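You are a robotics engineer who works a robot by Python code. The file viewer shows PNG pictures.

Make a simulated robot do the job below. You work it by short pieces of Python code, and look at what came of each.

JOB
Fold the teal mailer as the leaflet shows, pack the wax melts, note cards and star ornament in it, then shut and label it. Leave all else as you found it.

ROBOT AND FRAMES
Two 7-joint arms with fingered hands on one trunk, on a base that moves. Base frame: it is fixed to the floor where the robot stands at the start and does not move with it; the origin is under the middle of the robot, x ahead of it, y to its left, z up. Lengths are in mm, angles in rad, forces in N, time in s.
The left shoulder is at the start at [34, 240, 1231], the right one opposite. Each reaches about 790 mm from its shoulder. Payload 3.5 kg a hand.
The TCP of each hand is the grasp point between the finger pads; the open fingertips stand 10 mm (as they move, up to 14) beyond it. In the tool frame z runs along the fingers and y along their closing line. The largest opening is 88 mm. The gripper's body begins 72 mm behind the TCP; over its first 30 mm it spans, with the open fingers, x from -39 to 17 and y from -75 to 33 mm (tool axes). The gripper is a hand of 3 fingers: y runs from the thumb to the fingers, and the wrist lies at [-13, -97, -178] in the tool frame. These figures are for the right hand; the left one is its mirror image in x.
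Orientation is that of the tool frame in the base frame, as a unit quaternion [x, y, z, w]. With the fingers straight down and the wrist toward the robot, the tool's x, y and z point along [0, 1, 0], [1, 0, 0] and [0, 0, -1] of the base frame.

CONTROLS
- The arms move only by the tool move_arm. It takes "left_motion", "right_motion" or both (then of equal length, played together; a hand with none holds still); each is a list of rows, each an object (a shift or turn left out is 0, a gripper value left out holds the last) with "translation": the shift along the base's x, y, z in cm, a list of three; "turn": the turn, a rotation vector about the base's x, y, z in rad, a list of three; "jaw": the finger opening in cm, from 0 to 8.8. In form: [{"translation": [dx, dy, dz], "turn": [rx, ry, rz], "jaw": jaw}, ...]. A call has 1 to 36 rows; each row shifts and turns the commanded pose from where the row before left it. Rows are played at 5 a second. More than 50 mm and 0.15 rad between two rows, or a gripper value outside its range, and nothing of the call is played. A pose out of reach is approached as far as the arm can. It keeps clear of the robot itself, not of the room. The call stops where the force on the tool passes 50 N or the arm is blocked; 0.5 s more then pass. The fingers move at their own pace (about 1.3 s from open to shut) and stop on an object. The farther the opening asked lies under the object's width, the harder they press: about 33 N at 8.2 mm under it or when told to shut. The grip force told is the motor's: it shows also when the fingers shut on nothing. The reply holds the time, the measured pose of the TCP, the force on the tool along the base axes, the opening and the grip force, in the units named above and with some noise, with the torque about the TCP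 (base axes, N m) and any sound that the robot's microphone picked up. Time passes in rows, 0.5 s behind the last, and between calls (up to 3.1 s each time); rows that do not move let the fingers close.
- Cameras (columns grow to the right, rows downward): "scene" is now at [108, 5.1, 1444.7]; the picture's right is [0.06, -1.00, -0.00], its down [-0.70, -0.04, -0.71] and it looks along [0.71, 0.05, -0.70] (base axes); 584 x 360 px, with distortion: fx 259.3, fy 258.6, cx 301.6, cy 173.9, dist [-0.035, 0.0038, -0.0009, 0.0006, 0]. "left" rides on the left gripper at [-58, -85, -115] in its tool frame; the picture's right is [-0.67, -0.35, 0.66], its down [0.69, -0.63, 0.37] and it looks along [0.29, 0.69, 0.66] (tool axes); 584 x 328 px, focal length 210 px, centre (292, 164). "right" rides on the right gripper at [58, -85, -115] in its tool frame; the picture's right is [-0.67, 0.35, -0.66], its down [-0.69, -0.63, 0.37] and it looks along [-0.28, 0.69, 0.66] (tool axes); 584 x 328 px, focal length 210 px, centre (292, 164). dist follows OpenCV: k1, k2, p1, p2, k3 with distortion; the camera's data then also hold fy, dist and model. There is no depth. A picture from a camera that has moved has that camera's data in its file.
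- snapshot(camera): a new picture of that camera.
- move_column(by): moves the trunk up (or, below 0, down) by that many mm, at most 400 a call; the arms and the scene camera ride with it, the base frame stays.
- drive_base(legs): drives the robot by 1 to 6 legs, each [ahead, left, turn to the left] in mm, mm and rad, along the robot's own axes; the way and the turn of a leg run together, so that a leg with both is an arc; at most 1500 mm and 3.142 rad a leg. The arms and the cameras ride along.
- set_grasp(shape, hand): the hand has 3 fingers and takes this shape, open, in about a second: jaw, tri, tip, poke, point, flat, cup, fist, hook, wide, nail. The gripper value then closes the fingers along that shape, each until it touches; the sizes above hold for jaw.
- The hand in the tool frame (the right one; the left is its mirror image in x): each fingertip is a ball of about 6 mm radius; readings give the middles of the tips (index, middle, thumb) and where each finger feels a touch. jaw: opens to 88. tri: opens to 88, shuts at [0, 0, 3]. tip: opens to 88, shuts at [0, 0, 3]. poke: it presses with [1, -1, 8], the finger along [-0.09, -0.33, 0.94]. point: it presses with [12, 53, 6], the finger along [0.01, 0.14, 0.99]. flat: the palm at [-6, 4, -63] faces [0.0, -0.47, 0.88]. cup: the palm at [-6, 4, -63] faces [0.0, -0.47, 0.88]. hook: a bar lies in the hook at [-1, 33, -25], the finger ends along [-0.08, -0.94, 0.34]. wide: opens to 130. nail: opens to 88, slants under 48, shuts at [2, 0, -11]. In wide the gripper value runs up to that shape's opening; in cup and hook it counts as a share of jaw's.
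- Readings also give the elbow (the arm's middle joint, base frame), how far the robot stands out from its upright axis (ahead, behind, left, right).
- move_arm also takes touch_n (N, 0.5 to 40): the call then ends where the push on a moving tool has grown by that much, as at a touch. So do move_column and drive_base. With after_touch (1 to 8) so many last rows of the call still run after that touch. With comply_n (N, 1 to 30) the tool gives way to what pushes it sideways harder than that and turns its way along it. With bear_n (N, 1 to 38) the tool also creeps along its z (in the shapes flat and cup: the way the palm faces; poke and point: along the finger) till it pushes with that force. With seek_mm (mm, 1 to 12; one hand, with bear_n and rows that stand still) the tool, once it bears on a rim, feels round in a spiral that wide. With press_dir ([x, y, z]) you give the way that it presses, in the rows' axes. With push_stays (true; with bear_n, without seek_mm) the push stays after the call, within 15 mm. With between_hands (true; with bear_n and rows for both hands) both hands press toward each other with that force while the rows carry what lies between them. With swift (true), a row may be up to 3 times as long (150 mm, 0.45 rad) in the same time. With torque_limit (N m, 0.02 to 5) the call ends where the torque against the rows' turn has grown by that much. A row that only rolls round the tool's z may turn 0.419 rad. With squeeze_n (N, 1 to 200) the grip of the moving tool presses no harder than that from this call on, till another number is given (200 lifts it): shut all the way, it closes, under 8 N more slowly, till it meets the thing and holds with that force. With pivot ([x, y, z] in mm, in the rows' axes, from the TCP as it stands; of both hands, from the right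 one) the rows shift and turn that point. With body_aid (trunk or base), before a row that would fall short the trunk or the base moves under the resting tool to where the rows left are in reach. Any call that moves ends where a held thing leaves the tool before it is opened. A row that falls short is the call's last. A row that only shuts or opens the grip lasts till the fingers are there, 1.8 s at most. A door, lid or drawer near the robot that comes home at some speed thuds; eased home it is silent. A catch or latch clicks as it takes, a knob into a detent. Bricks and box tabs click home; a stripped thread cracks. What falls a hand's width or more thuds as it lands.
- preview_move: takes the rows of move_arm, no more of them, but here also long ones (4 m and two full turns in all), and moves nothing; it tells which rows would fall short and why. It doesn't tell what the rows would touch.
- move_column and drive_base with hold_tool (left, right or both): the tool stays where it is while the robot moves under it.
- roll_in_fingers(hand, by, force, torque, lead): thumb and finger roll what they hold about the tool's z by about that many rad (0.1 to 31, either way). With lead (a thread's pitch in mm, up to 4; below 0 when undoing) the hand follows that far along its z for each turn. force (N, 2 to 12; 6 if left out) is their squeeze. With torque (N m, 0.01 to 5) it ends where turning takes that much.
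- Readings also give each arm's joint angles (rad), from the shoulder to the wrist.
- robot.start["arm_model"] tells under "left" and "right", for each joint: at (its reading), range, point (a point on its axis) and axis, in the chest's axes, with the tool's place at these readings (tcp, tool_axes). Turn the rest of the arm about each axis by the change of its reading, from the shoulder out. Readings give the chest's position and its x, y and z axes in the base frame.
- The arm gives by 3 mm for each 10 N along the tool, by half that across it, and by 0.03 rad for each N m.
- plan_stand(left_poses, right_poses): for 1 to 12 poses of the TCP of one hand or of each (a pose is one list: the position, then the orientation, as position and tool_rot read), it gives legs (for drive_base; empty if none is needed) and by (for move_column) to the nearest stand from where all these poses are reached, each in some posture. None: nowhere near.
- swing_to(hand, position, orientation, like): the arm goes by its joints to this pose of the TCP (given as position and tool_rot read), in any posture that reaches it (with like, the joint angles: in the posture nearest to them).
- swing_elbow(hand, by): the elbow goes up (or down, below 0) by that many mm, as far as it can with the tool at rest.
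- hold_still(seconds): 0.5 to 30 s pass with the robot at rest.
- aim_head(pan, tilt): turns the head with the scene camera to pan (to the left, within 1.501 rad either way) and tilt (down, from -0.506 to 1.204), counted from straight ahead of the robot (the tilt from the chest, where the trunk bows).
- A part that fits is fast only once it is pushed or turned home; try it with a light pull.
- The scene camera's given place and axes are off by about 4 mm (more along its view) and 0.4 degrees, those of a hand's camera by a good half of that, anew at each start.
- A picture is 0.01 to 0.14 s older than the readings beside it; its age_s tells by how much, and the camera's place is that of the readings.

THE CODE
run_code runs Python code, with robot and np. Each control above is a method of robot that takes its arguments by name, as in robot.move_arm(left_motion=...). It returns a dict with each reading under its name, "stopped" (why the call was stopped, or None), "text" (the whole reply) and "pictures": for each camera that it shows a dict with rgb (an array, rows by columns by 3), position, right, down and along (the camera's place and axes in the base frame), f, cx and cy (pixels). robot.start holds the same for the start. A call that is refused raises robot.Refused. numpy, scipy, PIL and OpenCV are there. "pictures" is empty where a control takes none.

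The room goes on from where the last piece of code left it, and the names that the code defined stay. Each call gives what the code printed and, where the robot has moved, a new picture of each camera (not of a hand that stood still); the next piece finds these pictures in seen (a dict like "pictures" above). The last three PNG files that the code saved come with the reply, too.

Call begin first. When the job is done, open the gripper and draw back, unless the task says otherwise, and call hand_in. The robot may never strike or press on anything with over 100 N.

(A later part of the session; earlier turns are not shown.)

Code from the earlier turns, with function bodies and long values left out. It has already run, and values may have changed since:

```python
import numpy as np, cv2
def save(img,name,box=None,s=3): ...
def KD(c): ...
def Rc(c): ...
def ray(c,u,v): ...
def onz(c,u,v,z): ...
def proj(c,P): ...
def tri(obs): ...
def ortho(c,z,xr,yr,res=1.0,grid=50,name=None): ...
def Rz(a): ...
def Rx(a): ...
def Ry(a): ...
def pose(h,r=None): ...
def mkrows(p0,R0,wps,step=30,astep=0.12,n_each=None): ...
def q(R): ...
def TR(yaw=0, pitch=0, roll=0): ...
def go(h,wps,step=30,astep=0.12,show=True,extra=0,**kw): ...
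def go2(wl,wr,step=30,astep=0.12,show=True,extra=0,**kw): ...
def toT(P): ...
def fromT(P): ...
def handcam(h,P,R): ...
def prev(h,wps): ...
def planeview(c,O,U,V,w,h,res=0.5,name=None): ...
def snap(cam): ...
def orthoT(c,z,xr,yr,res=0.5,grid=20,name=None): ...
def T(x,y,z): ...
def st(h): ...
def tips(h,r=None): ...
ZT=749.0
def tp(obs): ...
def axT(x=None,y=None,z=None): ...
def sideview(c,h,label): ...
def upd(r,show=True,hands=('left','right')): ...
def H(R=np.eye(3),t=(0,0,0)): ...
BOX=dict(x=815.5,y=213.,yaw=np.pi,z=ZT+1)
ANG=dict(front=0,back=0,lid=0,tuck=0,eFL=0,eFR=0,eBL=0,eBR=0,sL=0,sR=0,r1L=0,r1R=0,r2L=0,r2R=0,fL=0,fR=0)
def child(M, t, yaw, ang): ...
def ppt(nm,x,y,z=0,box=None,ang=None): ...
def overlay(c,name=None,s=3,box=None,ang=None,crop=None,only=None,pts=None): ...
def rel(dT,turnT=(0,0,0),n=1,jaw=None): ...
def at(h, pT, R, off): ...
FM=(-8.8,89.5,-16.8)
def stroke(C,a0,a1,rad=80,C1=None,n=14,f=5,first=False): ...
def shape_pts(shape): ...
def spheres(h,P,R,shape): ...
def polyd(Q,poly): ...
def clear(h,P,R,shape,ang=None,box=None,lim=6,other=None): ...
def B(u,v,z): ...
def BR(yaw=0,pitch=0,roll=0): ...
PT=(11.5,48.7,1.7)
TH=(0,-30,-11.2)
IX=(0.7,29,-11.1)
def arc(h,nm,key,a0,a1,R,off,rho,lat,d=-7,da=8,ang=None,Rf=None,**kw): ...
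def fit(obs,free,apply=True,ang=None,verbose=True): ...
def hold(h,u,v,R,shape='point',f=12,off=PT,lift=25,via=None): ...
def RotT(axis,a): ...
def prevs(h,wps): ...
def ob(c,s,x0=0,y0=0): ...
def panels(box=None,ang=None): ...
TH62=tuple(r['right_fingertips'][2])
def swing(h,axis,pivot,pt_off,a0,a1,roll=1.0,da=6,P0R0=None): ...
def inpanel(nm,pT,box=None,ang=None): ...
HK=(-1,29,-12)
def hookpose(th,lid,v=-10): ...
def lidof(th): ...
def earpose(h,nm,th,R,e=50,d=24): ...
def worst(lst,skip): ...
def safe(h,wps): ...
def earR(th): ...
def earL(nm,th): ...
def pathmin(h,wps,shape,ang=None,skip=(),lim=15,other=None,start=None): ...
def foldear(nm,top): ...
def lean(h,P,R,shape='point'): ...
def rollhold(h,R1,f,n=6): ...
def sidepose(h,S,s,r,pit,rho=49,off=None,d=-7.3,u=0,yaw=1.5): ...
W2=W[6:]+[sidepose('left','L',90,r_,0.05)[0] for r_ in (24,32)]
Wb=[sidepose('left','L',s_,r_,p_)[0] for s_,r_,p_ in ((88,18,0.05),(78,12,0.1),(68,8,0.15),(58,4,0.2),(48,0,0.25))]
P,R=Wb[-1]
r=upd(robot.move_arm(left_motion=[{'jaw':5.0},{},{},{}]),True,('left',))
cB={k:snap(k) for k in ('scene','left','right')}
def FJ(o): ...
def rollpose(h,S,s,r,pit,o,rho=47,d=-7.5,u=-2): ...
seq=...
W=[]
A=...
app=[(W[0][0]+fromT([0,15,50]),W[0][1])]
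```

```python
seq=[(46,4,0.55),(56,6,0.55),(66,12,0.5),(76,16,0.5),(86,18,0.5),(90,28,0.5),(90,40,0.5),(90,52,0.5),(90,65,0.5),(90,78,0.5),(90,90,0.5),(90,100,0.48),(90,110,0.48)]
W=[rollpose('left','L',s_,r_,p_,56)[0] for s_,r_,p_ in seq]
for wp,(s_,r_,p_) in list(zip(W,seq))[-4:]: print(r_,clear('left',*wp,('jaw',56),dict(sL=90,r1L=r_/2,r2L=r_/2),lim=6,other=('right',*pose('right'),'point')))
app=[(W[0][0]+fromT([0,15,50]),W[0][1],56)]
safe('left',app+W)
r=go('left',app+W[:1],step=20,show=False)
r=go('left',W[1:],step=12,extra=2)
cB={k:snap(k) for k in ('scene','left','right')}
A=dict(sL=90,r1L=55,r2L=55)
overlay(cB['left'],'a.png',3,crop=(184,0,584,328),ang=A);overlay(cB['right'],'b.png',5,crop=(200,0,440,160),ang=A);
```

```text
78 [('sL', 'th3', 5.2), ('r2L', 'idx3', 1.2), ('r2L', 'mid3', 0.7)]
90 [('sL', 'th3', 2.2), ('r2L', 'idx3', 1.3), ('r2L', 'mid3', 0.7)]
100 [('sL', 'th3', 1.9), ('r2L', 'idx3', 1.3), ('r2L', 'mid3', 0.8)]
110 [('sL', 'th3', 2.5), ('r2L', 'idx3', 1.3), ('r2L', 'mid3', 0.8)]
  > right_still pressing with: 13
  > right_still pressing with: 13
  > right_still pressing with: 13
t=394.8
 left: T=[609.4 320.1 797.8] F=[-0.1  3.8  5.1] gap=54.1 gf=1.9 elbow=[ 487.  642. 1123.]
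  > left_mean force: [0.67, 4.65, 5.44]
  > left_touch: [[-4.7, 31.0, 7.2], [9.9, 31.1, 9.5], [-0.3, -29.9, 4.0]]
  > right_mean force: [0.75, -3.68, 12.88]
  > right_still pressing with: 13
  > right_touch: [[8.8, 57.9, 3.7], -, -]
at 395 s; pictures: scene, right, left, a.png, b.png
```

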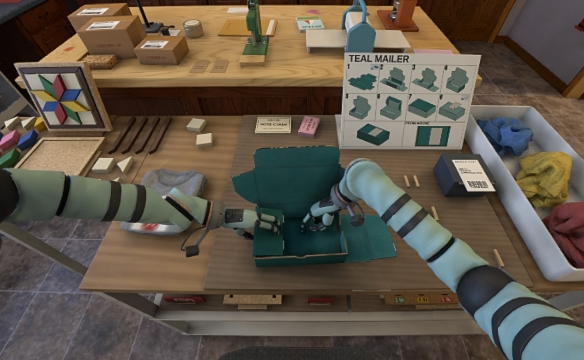

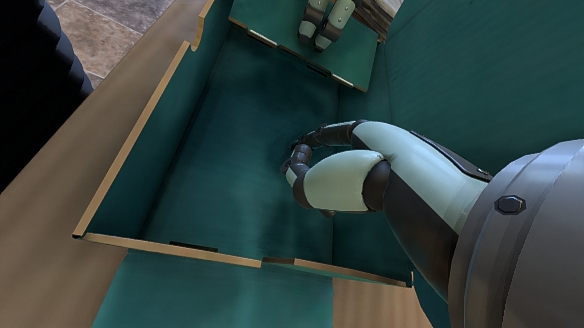

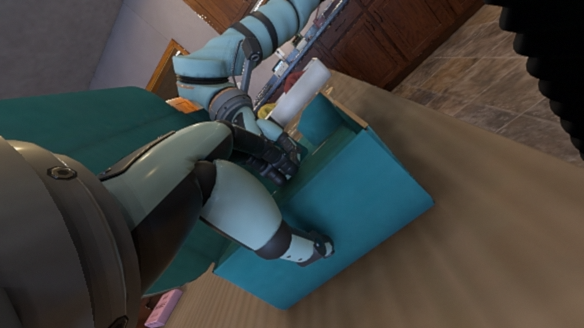

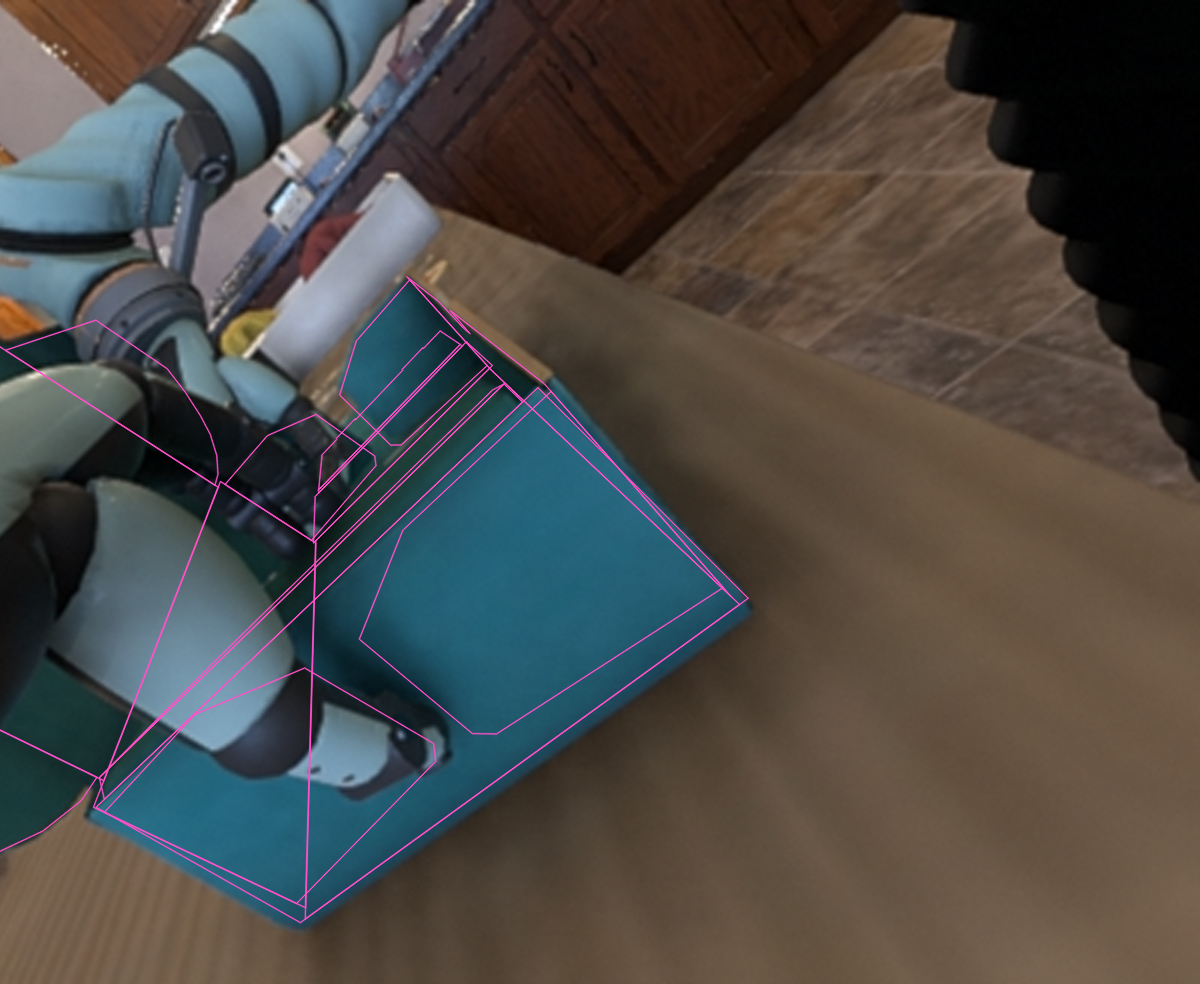

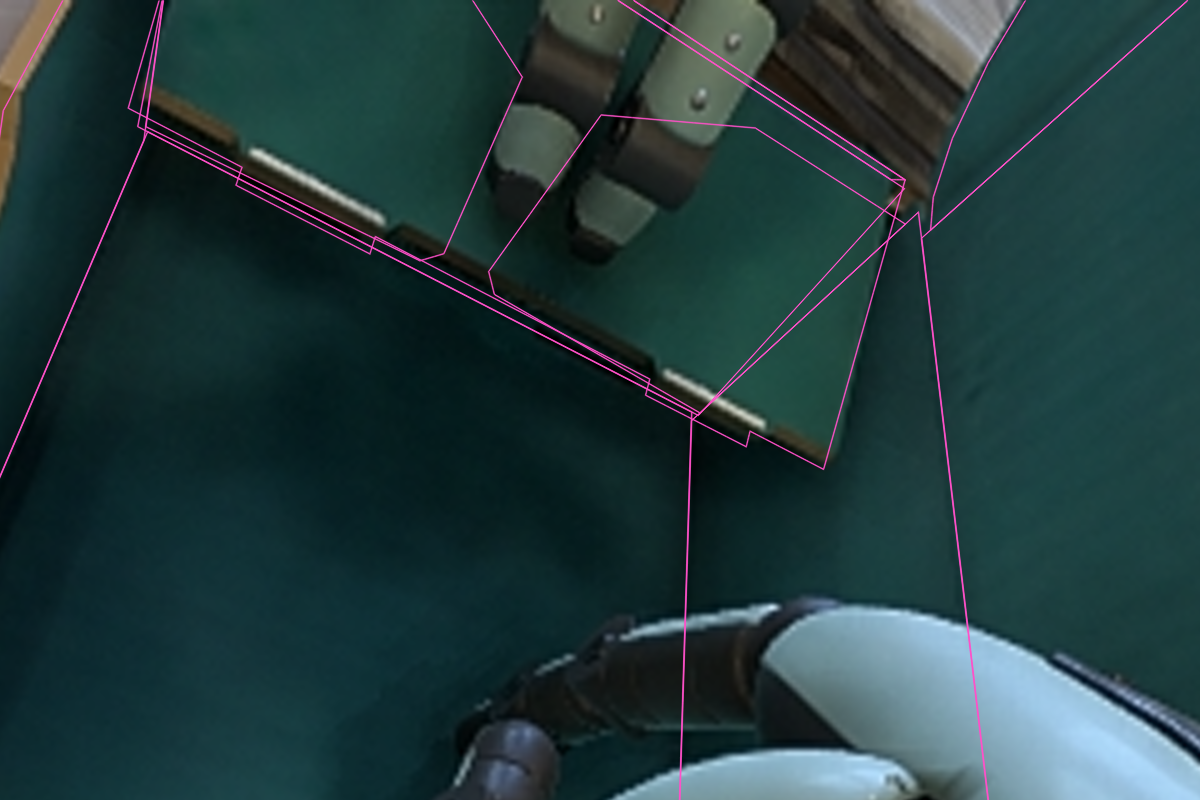

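```python
def toB(pT): 
    q=Rz(-BOX['yaw'])@(np.array(pT)-[BOX['x'],BOX['y'],ZT]); return q
print([toB(t).round(1) for t in tips('left')],r['left_fingertips'])
def planB(h,S,vth,seq,rho=46,dv=0):
    sg=1 if S=='L' else -1; W=[]
    for r_,p_,o in seq:
        A={'s'+S:90,'r1'+S:r_/2,'r2'+S:r_/2}; R=BR(-sg*1.55,p_)
        F=toB(ppt('r2'+S,rho,2*sg,-7.5,ang=A))
        P=at(h,B(*F),R,FJ(o))
        th=toB(toT(P+R@np.array([0,-o/2-6.7,3])))
        P=P+fromT(Rz(BOX['yaw'])@np.array([0,sg*vth-th[1],0]))
        print(r_,p_,o,'finger',F.round(1),'thumb',th.round(1),'shift',round(sg*vth-th[1],1))
        W.append((P,R,o))
    return W
seq=[(120,0.36,52),(130,0.27,47),(138,0.2,42),(146,0.14,37),(153,0.1,32),(159,0.06,27),(165,0.03,22),(170,0.0,17)]
vth=toB(tips('left')[2])[1]+0.5
W=planB('left','L',vth,seq)
for wp,(r_,p_,o) in zip(W,seq): print(r_,clear('left',wp[0],wp[1],('jaw',o),dict(sL=90,r1L=r_/2,r2L=r_/2),lim=3,other=('right',*pose('right'),'point')))
safe('left',W)
```

```text
[array([-6.6, 57.3, 60.8]), array([ 7.4, 57.5, 61.3]), array([ -1.7, 118.6,  30.9])] [[-4.9, 33.2, 3.5], [9.1, 33.4, 3.1], [0.9, -34.9, 2.2]]
120 0.36 52 finger [-2.  58.1 52.2] thumb [ -5.2 118.2  29.6] shift 0.9
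130 0.27 47 finger [-2.  61.5 44.5] thumb [ -5.2 118.5  28.7] shift 0.6
138 0.2 42 finger [-2.  65.  38.8] thumb [ -5.1 118.1  28. ] shift 1.0
146 0.14 37 finger [-2.  69.3 33.7] thumb [ -5.  118.   26.8] shift 1.1
153 0.1 32 finger [-2.  73.6 29.7] thumb [ -4.9 117.5  25.3] shift 1.5
159 0.06 27 finger [-2.  77.6 26.7] thumb [ -4.8 116.7  24.4] shift 2.4
165 0.03 22 finger [-2.  81.9 24.2] thumb [ -4.7 116.   23.2] shift 3.0
170 0.0 17 finger [-2.  85.6 22.5] thumb [ -4.6 114.8  22.5] shift 4.3
120 [('r2L', 'idx3', 0.9), ('r2L', 'mid3', 0.4)]
130 [('r2L', 'idx3', 0.9), ('r2L', 'mid3', 0.4)]
138 [('r2L', 'idx3', 0.5), ('r2L', 'mid3', 0.1)]
146 [('r2L', 'idx3', 0.3), ('r2L', 'mid3', -0.1)]
153 [('r2L', 'idx3', -0.2), ('r2L', 'mid3', -0.5)]
159 [('r2L', 'idx2', 1.9), ('r2L', 'idx3', -1.0), ('r2L', 'mid3', -1.4)]
165 [('r2L', 'idx2', 0.5), ('r2L', 'idx3', -1.7), ('r2L', 'mid3', -2.1)]
170 [('eBL', 'mid3', 2.6), ('r2L', 'idx2', -1.1), ('r2L', 'idx3', -3.0), ('r2L', 'mid3', -3.3)]
at 395 s; pictures: scene
```

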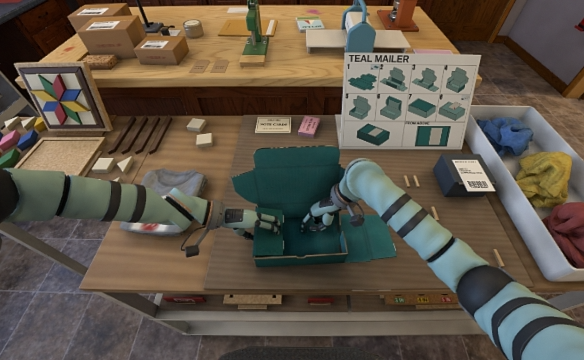

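```python
r=go('left',W[:4],step=15,extra=2)
r=go('left',W[4:],step=15,extra=2)
print([toB(t).round(1) for t in tips('left')])
cB={k:snap(k) for k in ('scene','left','right')}
A=dict(sL=90,r1L=85,r2L=85)
overlay(cB['right'],'b.png',5,crop=(200,0,440,160),ang=A,only=['r2L','base']);
```

```text
> right_still pressing with: 13
t=396.5
 left: T=[606.3 324.5 780.9] F=[1.3 2.8 3.1] gap=34.2 gf=3.5 elbow=[ 520.  601. 1173.]
  > left_mean force: [1.6, 1.69, 2.81]
  > left_touch: [[-5.1, 17.1, 4.7], [9.5, 18.1, 4.4], [-0.1, -20.4, 3.5]]
  > right_mean force: [0.13, -3.02, 13.11]
  > right_still pressing with: 13
  > right_touch: [[8.5, 57.7, 3.8], -, -]
  > right_still pressing with: 13
t=398.1
 left: T=[606.1 332.5 776.1] F=[-1.5  0.2  5.9] gap=22.8 gf=12.0 elbow=[ 534.  569. 1197.]
  > left_mean force: [-0.74, 0.31, 6.09]
  > left_touch: [[-3.0, 11.4, 3.0], [8.4, 12.6, 4.2], [0.3, -11.7, 2.3]]
  > right_mean force: [0.62, -3.32, 12.74]
  > right_still pressing with: 13
  > right_touch: [[8.5, 59.5, 3.2], -, -]
[array([-9.4, 86. , 24.6]), array([ 4.6, 85.3, 25.3]), array([ -5.3, 117.1,  25. ])]
at 398 s; pictures: scene, right, left, b.png
```

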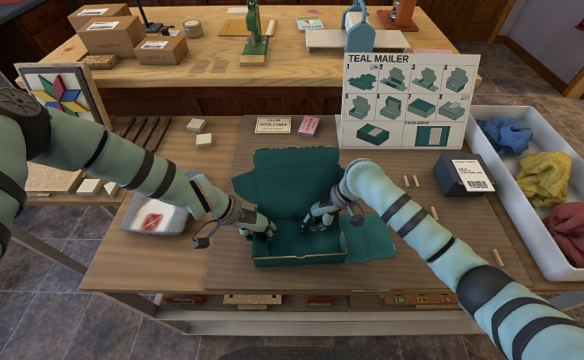

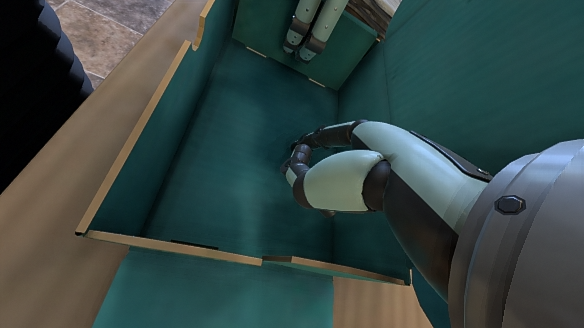

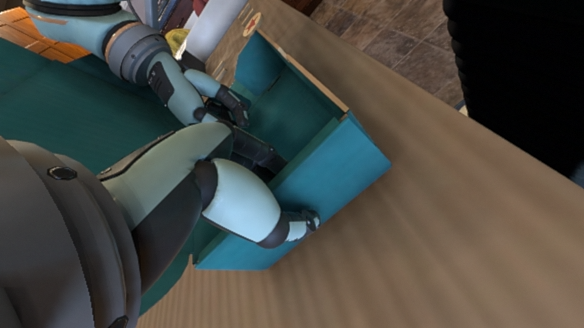

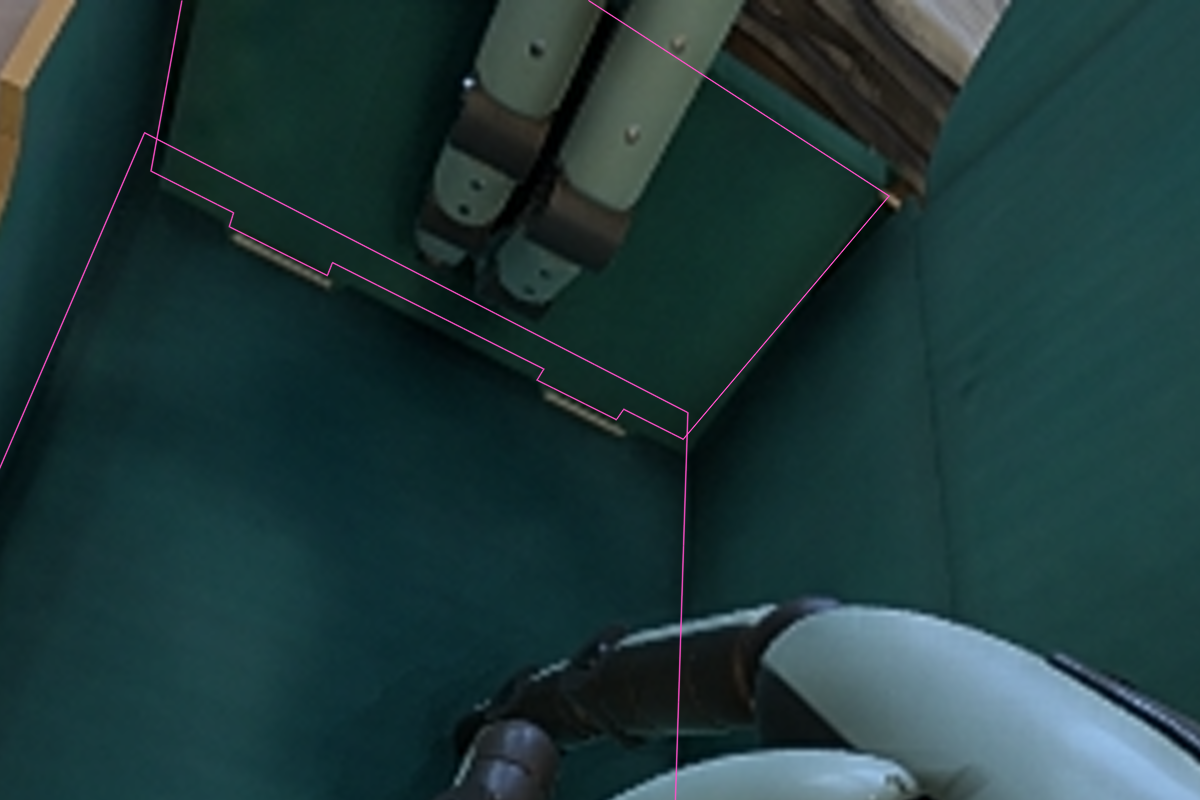

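```python
r=upd(robot.move_arm(left_motion=rel((0,0,2),n=2)+[{}]*2),True,('left',))
r=upd(robot.move_arm(left_motion=[{'jaw':0.4}]+[{}]*8,squeeze_n=22,comply_n=3),True,('left',))
print([toB(t).round(1) for t in tips('left')])
cB={k:snap(k) for k in ('scene','left','right')}
A=dict(sL=90,r1L=90,r2L=90)
overlay(cB['right'],'b.png',5,crop=(200,0,440,160),ang=A,only=['r2L','base']);
```

```text
t=399.0
 left: T=[605.5 333.  777.3] F=[-0.5 -1.3  2.2] gap=22.0 gf=11.9 elbow=[ 531.  570. 1199.]
  > left_mean force: [-1.05, -0.64, 1.56]
  > left_touch: [[-3.8, 12.7, 4.6], [8.4, 12.2, 3.5], [-0.2, -11.3, 2.4]]
  > right_mean force: [0.7, -2.04, 12.26]
  > right_still pressing with: 13
  > right_touch: [[8.8, 57.5, 4.6], -, -]
t=401.2
 left: T=[606.1 336.  776.5] F=[0.2 2.8 2.4] gap=15.7 gf=21.8 elbow=[ 534.  569. 1201.]
  > left_mean force: [-0.05, 1.93, 1.43]
  > left_touch: [[-5.1, 7.3, 2.3], [8.8, 7.1, 3.5], [-0.7, -8.6, 0.6]]
  > right_mean force: [0.6, -2.19, 12.75]
  > right_still pressing with: 13
  > right_touch: [[8.3, 58.3, 4.4], -, -]
[array([-10.1,  94.3,  25.5]), array([ 5.4, 93.1, 26. ]), array([ -5.1, 116.3,  26.2])]
at 401 s; pictures: scene, right, left, b.png
```

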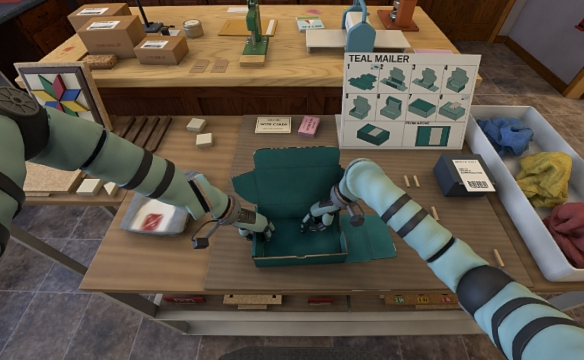

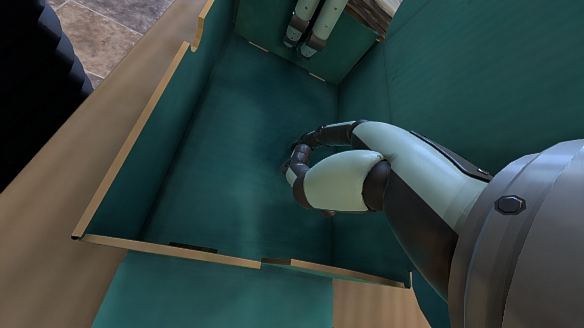

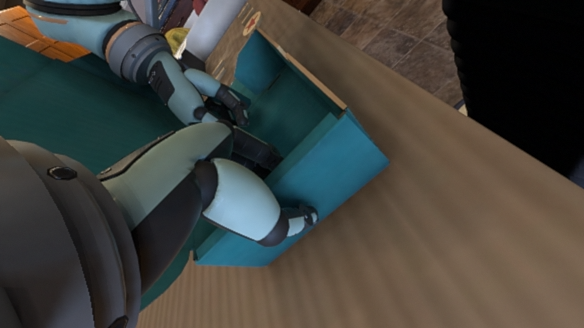

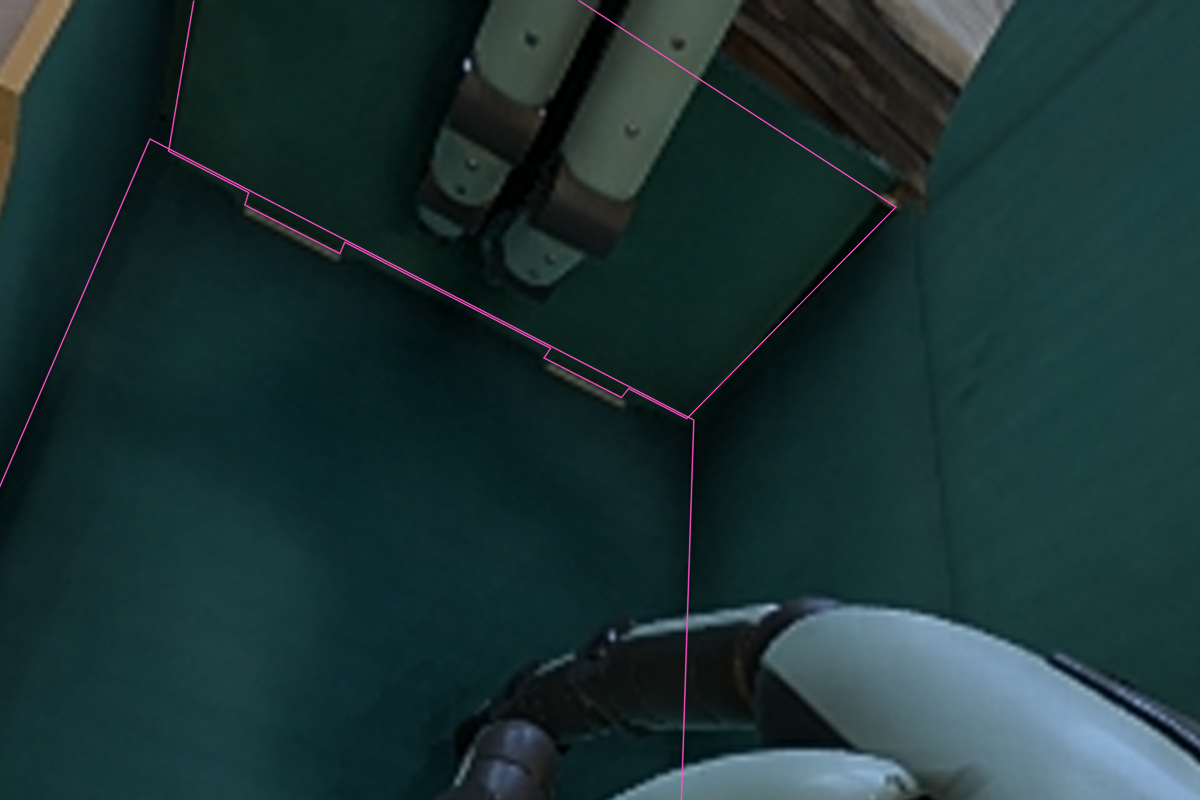

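```python
r=upd(robot.move_arm(left_motion=[{'jaw':0.0}]+[{}]*8,squeeze_n=35,comply_n=3),True,('left',))
print([toB(t).round(1) for t in tips('left')])
cB={k:snap(k) for k in ('scene','left','right')}
save(cB['right']['rgb'],'b.png',(220,10,400,110),7)
```

```text
t=405.2
 left: T=[605.9 337.2 777. ] F=[ 0.1  3.4 -0.4] gap=8.9 gf=33.4 elbow=[ 533.  572. 1200.]
  > left_mean force: [0.11, 3.86, 0.26]
  > left_touch: [[-4.8, 4.5, 1.7], [8.0, 4.3, 1.6], [-1.0, -5.3, 0.3]]
  > right_mean force: [0.45, -3.11, 13.21]
  > right_still pressing with: 13
  > right_touch: [[9.1, 58.4, 4.2], -, -]
[array([-8.5, 99.1, 25.2]), array([ 3.5, 98.8, 26.2]), array([ -5.7, 113.9,  27. ])]
at 405 s; pictures: scene, right, left, b.png
```

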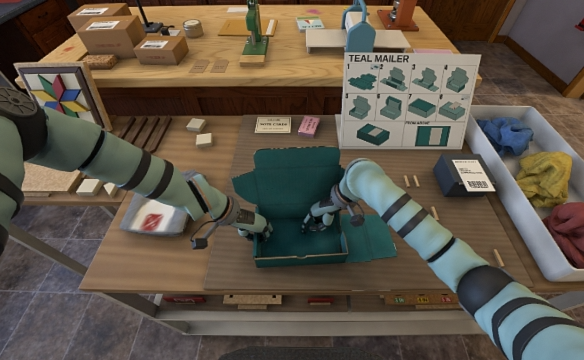

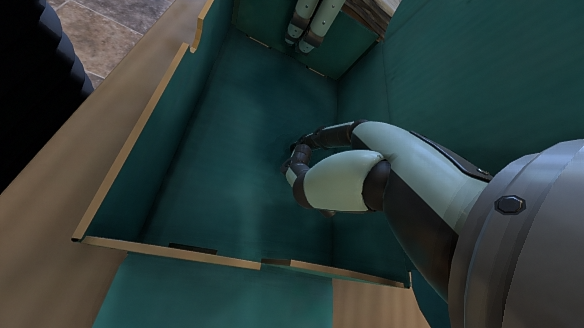

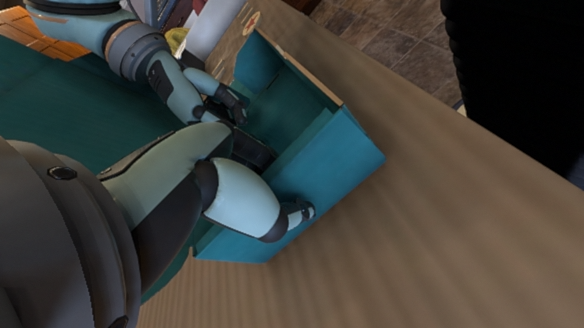

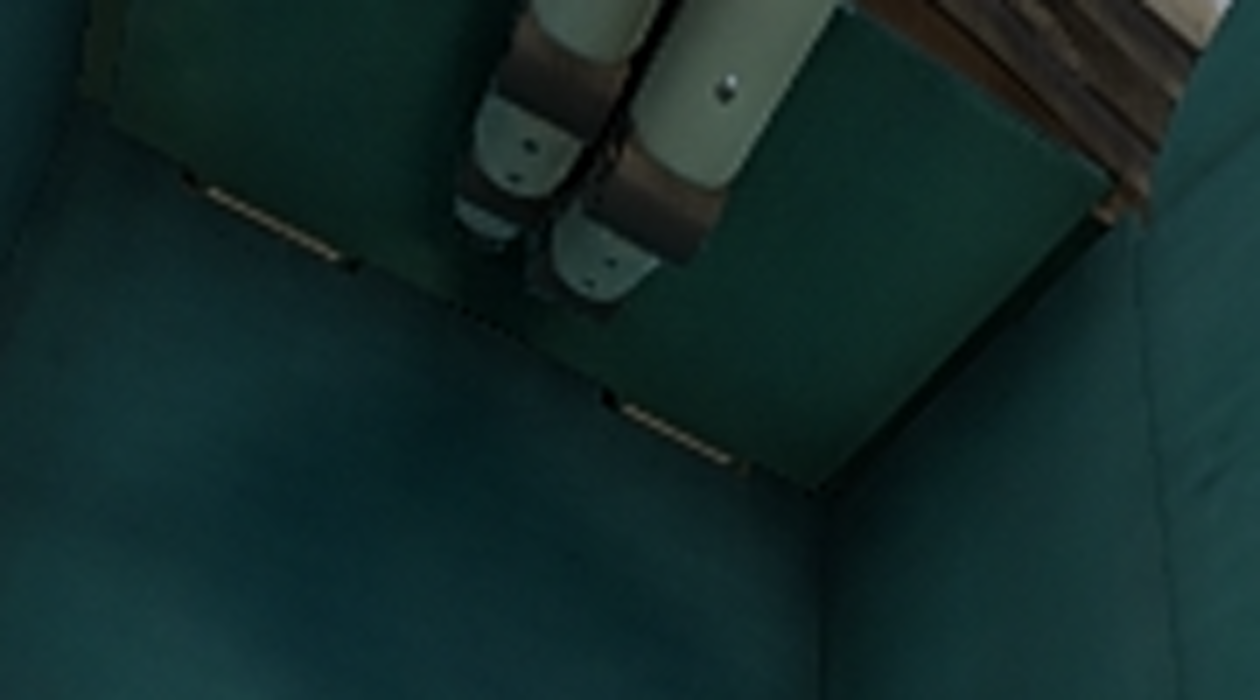

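```python
r=upd(robot.move_arm(left_motion=[{}]*8,bear_n=12,press_dir=[0,0,-1]),True,('left',))
print([toB(t).round(1) for t in tips('left')]); print([k for k in r.keys() if not k.startswith(('left','right'))])
cB={k:snap(k) for k in ('scene','left','right')}
save(cB['right']['rgb'],'b.png',(220,10,400,110),7)
save(cB['left']['rgb'],'a.png',(170,10,410,290),4)
```

```text
t=407.1
 left: T=[605.4 337.3 776.5] F=[-1.   5.6 12.5] gap=9.5 gf=33.1 elbow=[ 533.  574. 1198.]
  > left_mean force: [0.71, 5.37, 10.56]
  > left_touch: [[-4.7, 3.0, 0.9], [8.0, 3.5, 2.0], [-0.3, -4.7, 1.3]]
  > right_mean force: [0.15, -3.49, 12.85]
  > right_still pressing with: 13
  > right_touch: [[9.0, 57.4, 4.0], -, -]
[array([-8.6, 99.4, 26.5]), array([ 3. , 98.9, 25.8]), array([ -6.2, 114. ,  26.5])]
['stopped', 'text', 't', 'trunk travel left (down, up)', 'robot x, y, heading', 'stands out', 'chest position', 'chest axes', 'head pan, tilt', 'pictures']
at 407 s; pictures: scene, b.png, a.png
```

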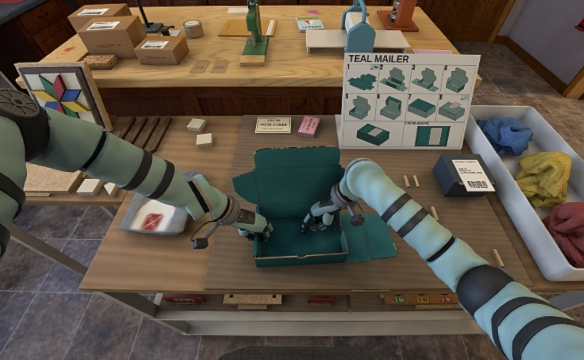

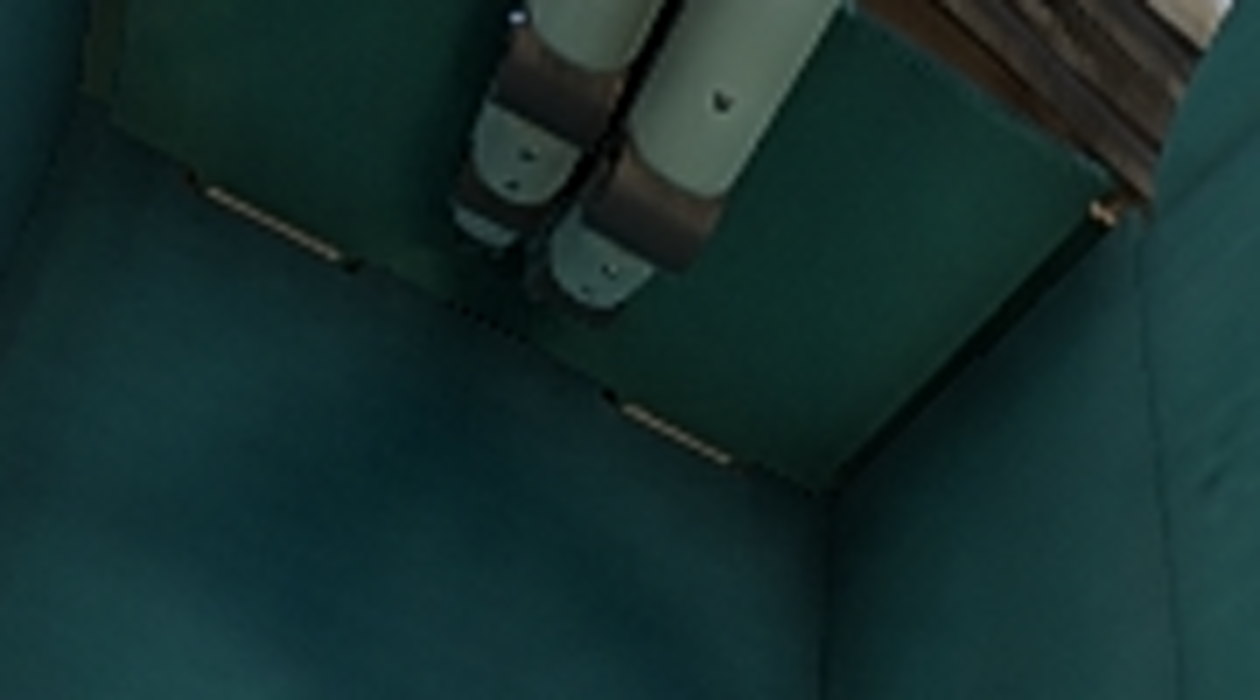

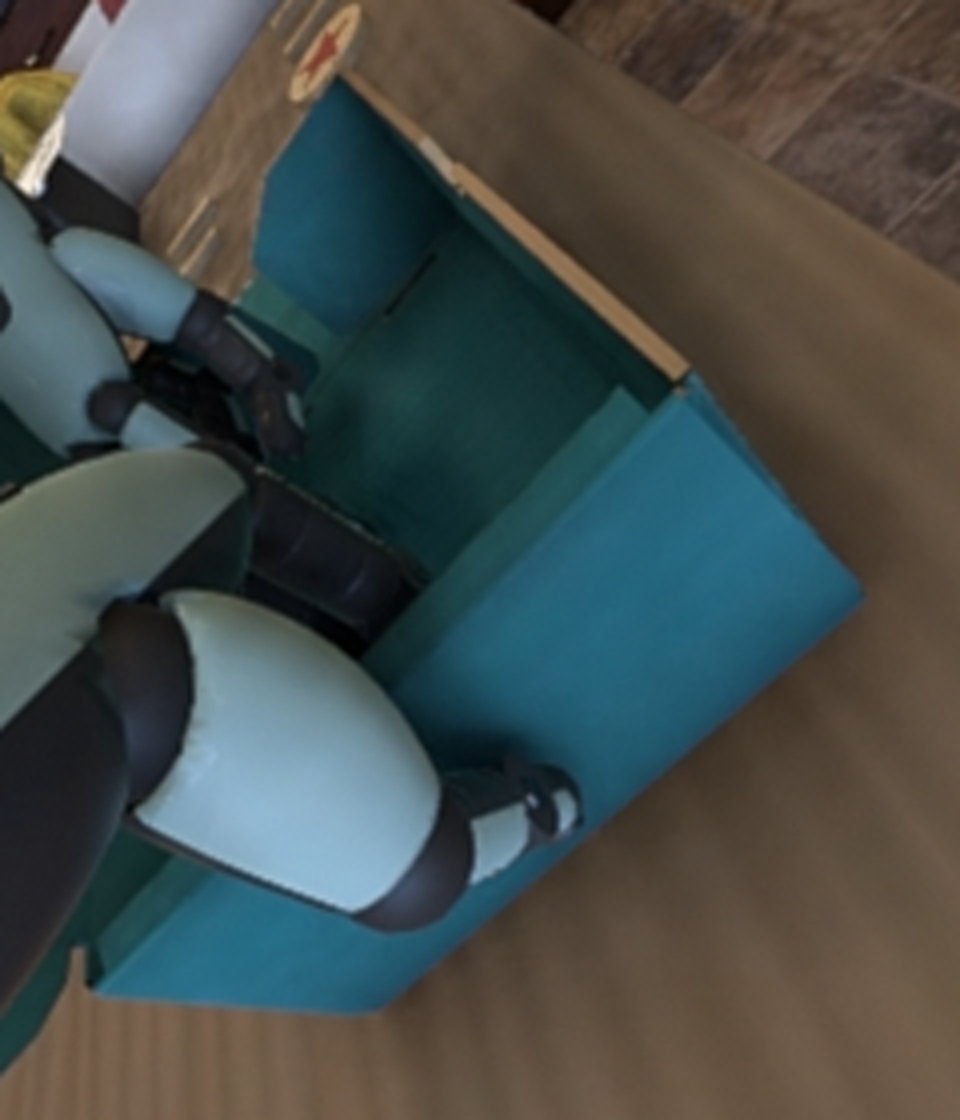

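```python
r=upd(robot.move_arm(left_motion=rel((0,0,2),n=1)+[{'jaw':3.0}]+[{}]*5),True,('left',))
cB={k:snap(k) for k in ('scene','left','right')}
save(cB['right']['rgb'],'b.png',(220,10,400,110),7)
```

```text
t=409.6
 left: T=[605.6 335.6 773.4] F=[ 0.4 -0.3 -0.8] gap=28.3 gf=0.1 elbow=[ 534.  571. 1193.]
  > left_mean force: [0.3, 0.04, 0.03]
  > right_mean force: [-1.04, -3.06, 12.88]
  > right_still pressing with: 13
  > right_touch: [[8.4, 58.2, 4.0], -, -]
  > heard: click, click
at 410 s; pictures: scene, left, b.png
```

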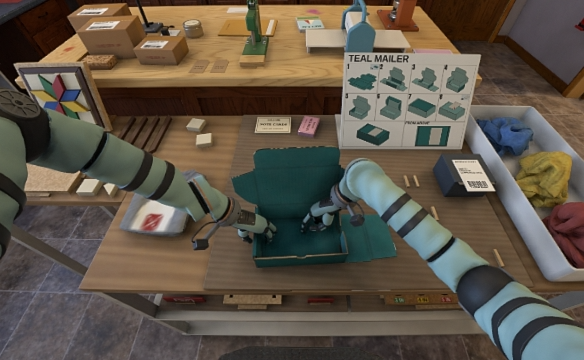

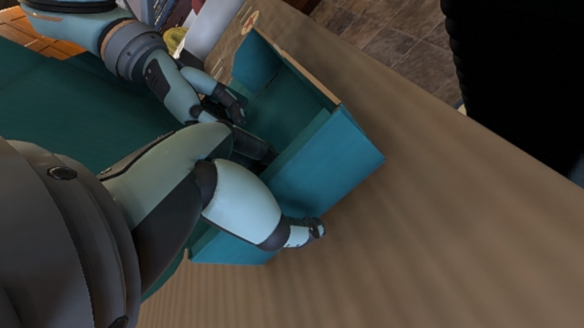

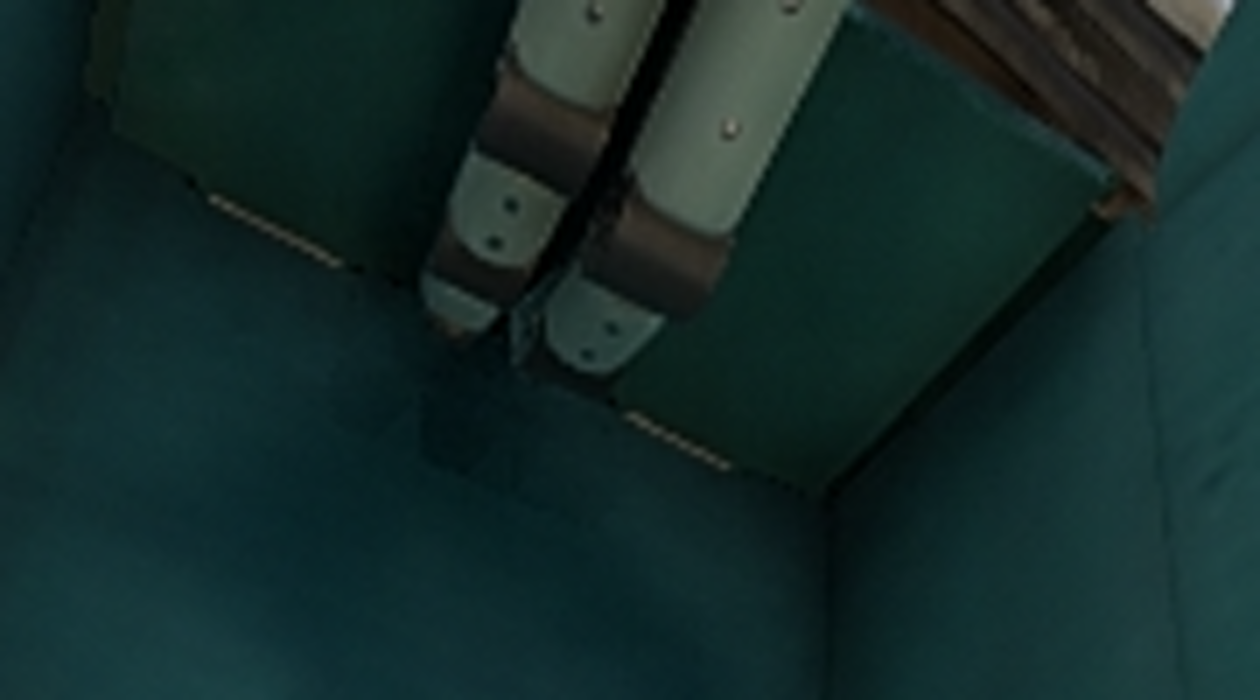

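```python
ANG.update(sL=90,r1L=90,r2L=90,eFL=90,eBL=90)
P,R=pose('left')
r=go('left',[(P+fromT([0,0,65]),None),(T(*B(-10,210,140)),BR(-1.25,0.0))],step=15,show=False)
rollhold('right',BR(1.2,-0.2,0.0),10)
ANG.update(back=88.5,lid=1)
P,R=pose('right')
wr=[(P+fromT([0,0,15]),R),(P+fromT([-25,0,105]),R),(T(*B(-10,-220,130)),BR(1.25,0.0))]
print(pathmin('right',wr,'point',skip=('base','table')))
r=go('right',wr,step=20)
cB={k:snap(k) for k in ('scene','left','right')}
overlay(cB['left'],'a.png',3.3,crop=(150,0,550,300));overlay(cB['right'],'b.png',3.3,crop=(40,0,440,300));
```

```text
> right_still pressing with: 13
  > right_still pressing with: 13
t=414.8
 right: T=[633.  173.  767.5] F=[-1.1 -1.5  8.9] gap=80.8 gf=0.0 elbow=[417. -83. 930.]
  > left_mean force: [-0.41, 0.07, 0.06]
  > right_mean force: [-1.54, -1.46, 10.54]
  > right_still pressing with: 10
  > right_touch: [[11.6, 56.9, 4.3], -, -]
{'fR': ('wrist', 13.1, 0)}
t=418.2
 right: T=[623.7  10.1 875.6] F=[-0.3 -0.6 -0.9] gap=0.0 gf=0.1 elbow=[ 364. -206.  968.]
at 418 s; pictures: scene, right, left, a.png, b.png
```

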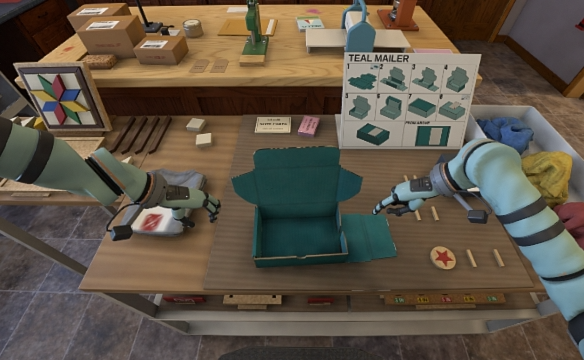

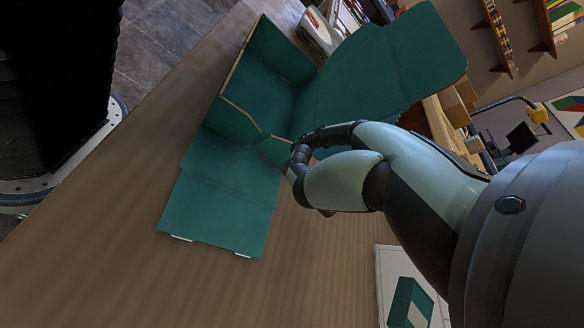

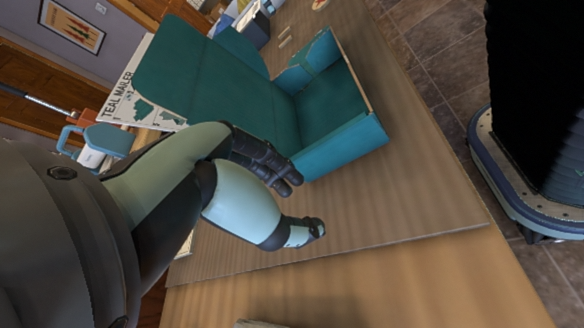

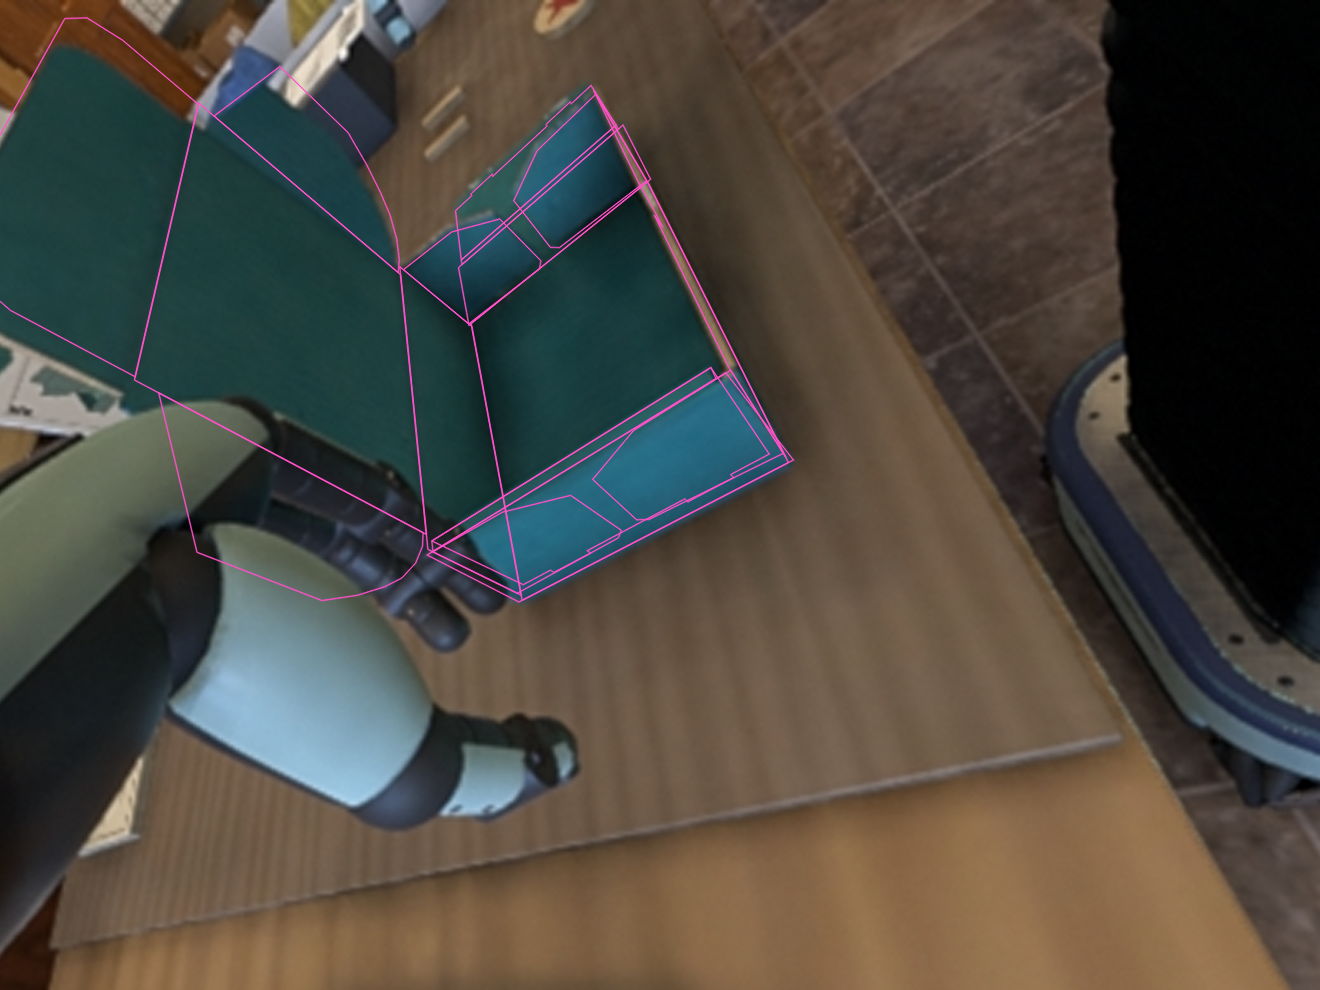

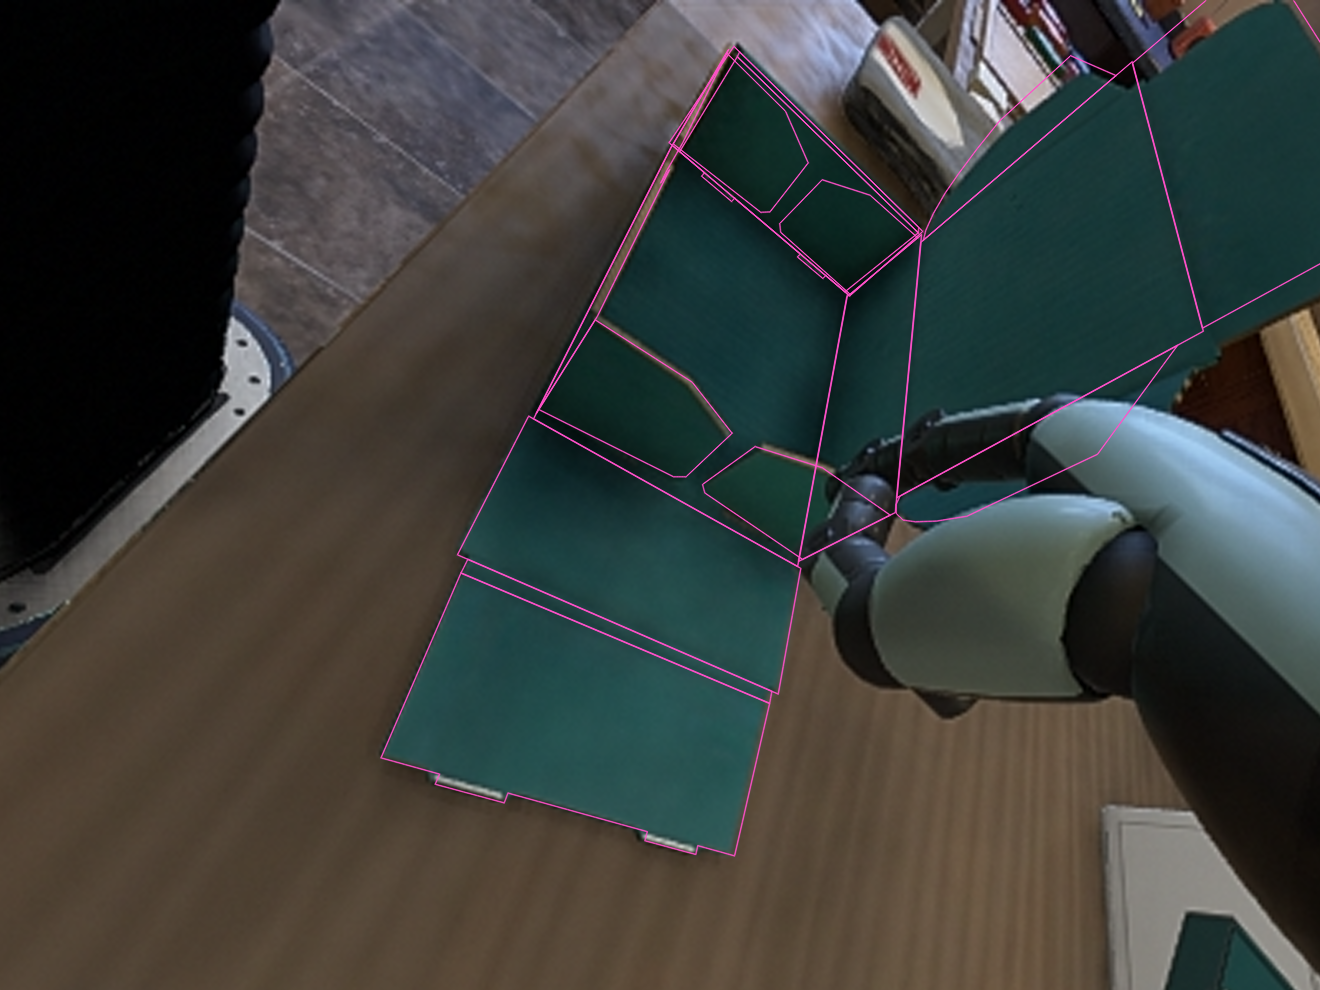

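```python
print(BOX,ANG)
c=snap('scene'); save(c['rgb'],'s.png',None,2)
```

```text
{'x': np.float64(617.7996737615134), 'y': np.float64(232.02804138182034), 'yaw': np.float64(0.0703578950285523), 'z': 750.0, 'rx': 0.0, 'ry': 0.0} {'front': 87, 'back': 88.5, 'lid': 1, 'tuck': 0, 'eFL': 90, 'eFR': 92, 'eBL': 90, 'eBR': 94, 'sL': 90, 'sR': 0, 'r1L': 90, 'r1R': 0, 'r2L': 90, 'r2R': 0, 'fL': 1.5, 'fR': 24}
at 418 s; pictures: s.png
```

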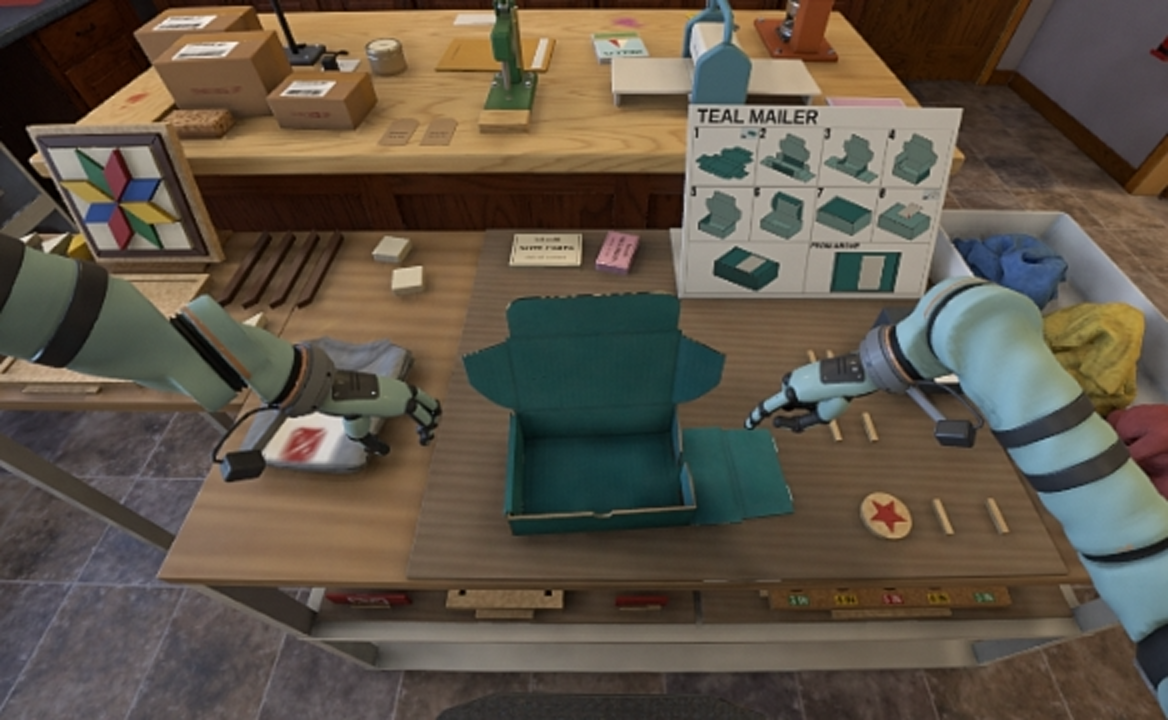

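```python
print(PT,FM,TH,TH62,IX,HK,FJ(50))
ANG['back']=85
overlay(c,'o.png',5,crop=(210,130,420,290))
```

```text
(11.5, 48.7, 1.7) (-8.8, 89.5, -16.8) (0, -30, -11.2) (-0.4, -38.0, -2.6) (0.7, 29, -11.1) (-1, 29, -12) (-2, 30.5, 3)
at 418 s; pictures: o.png
```

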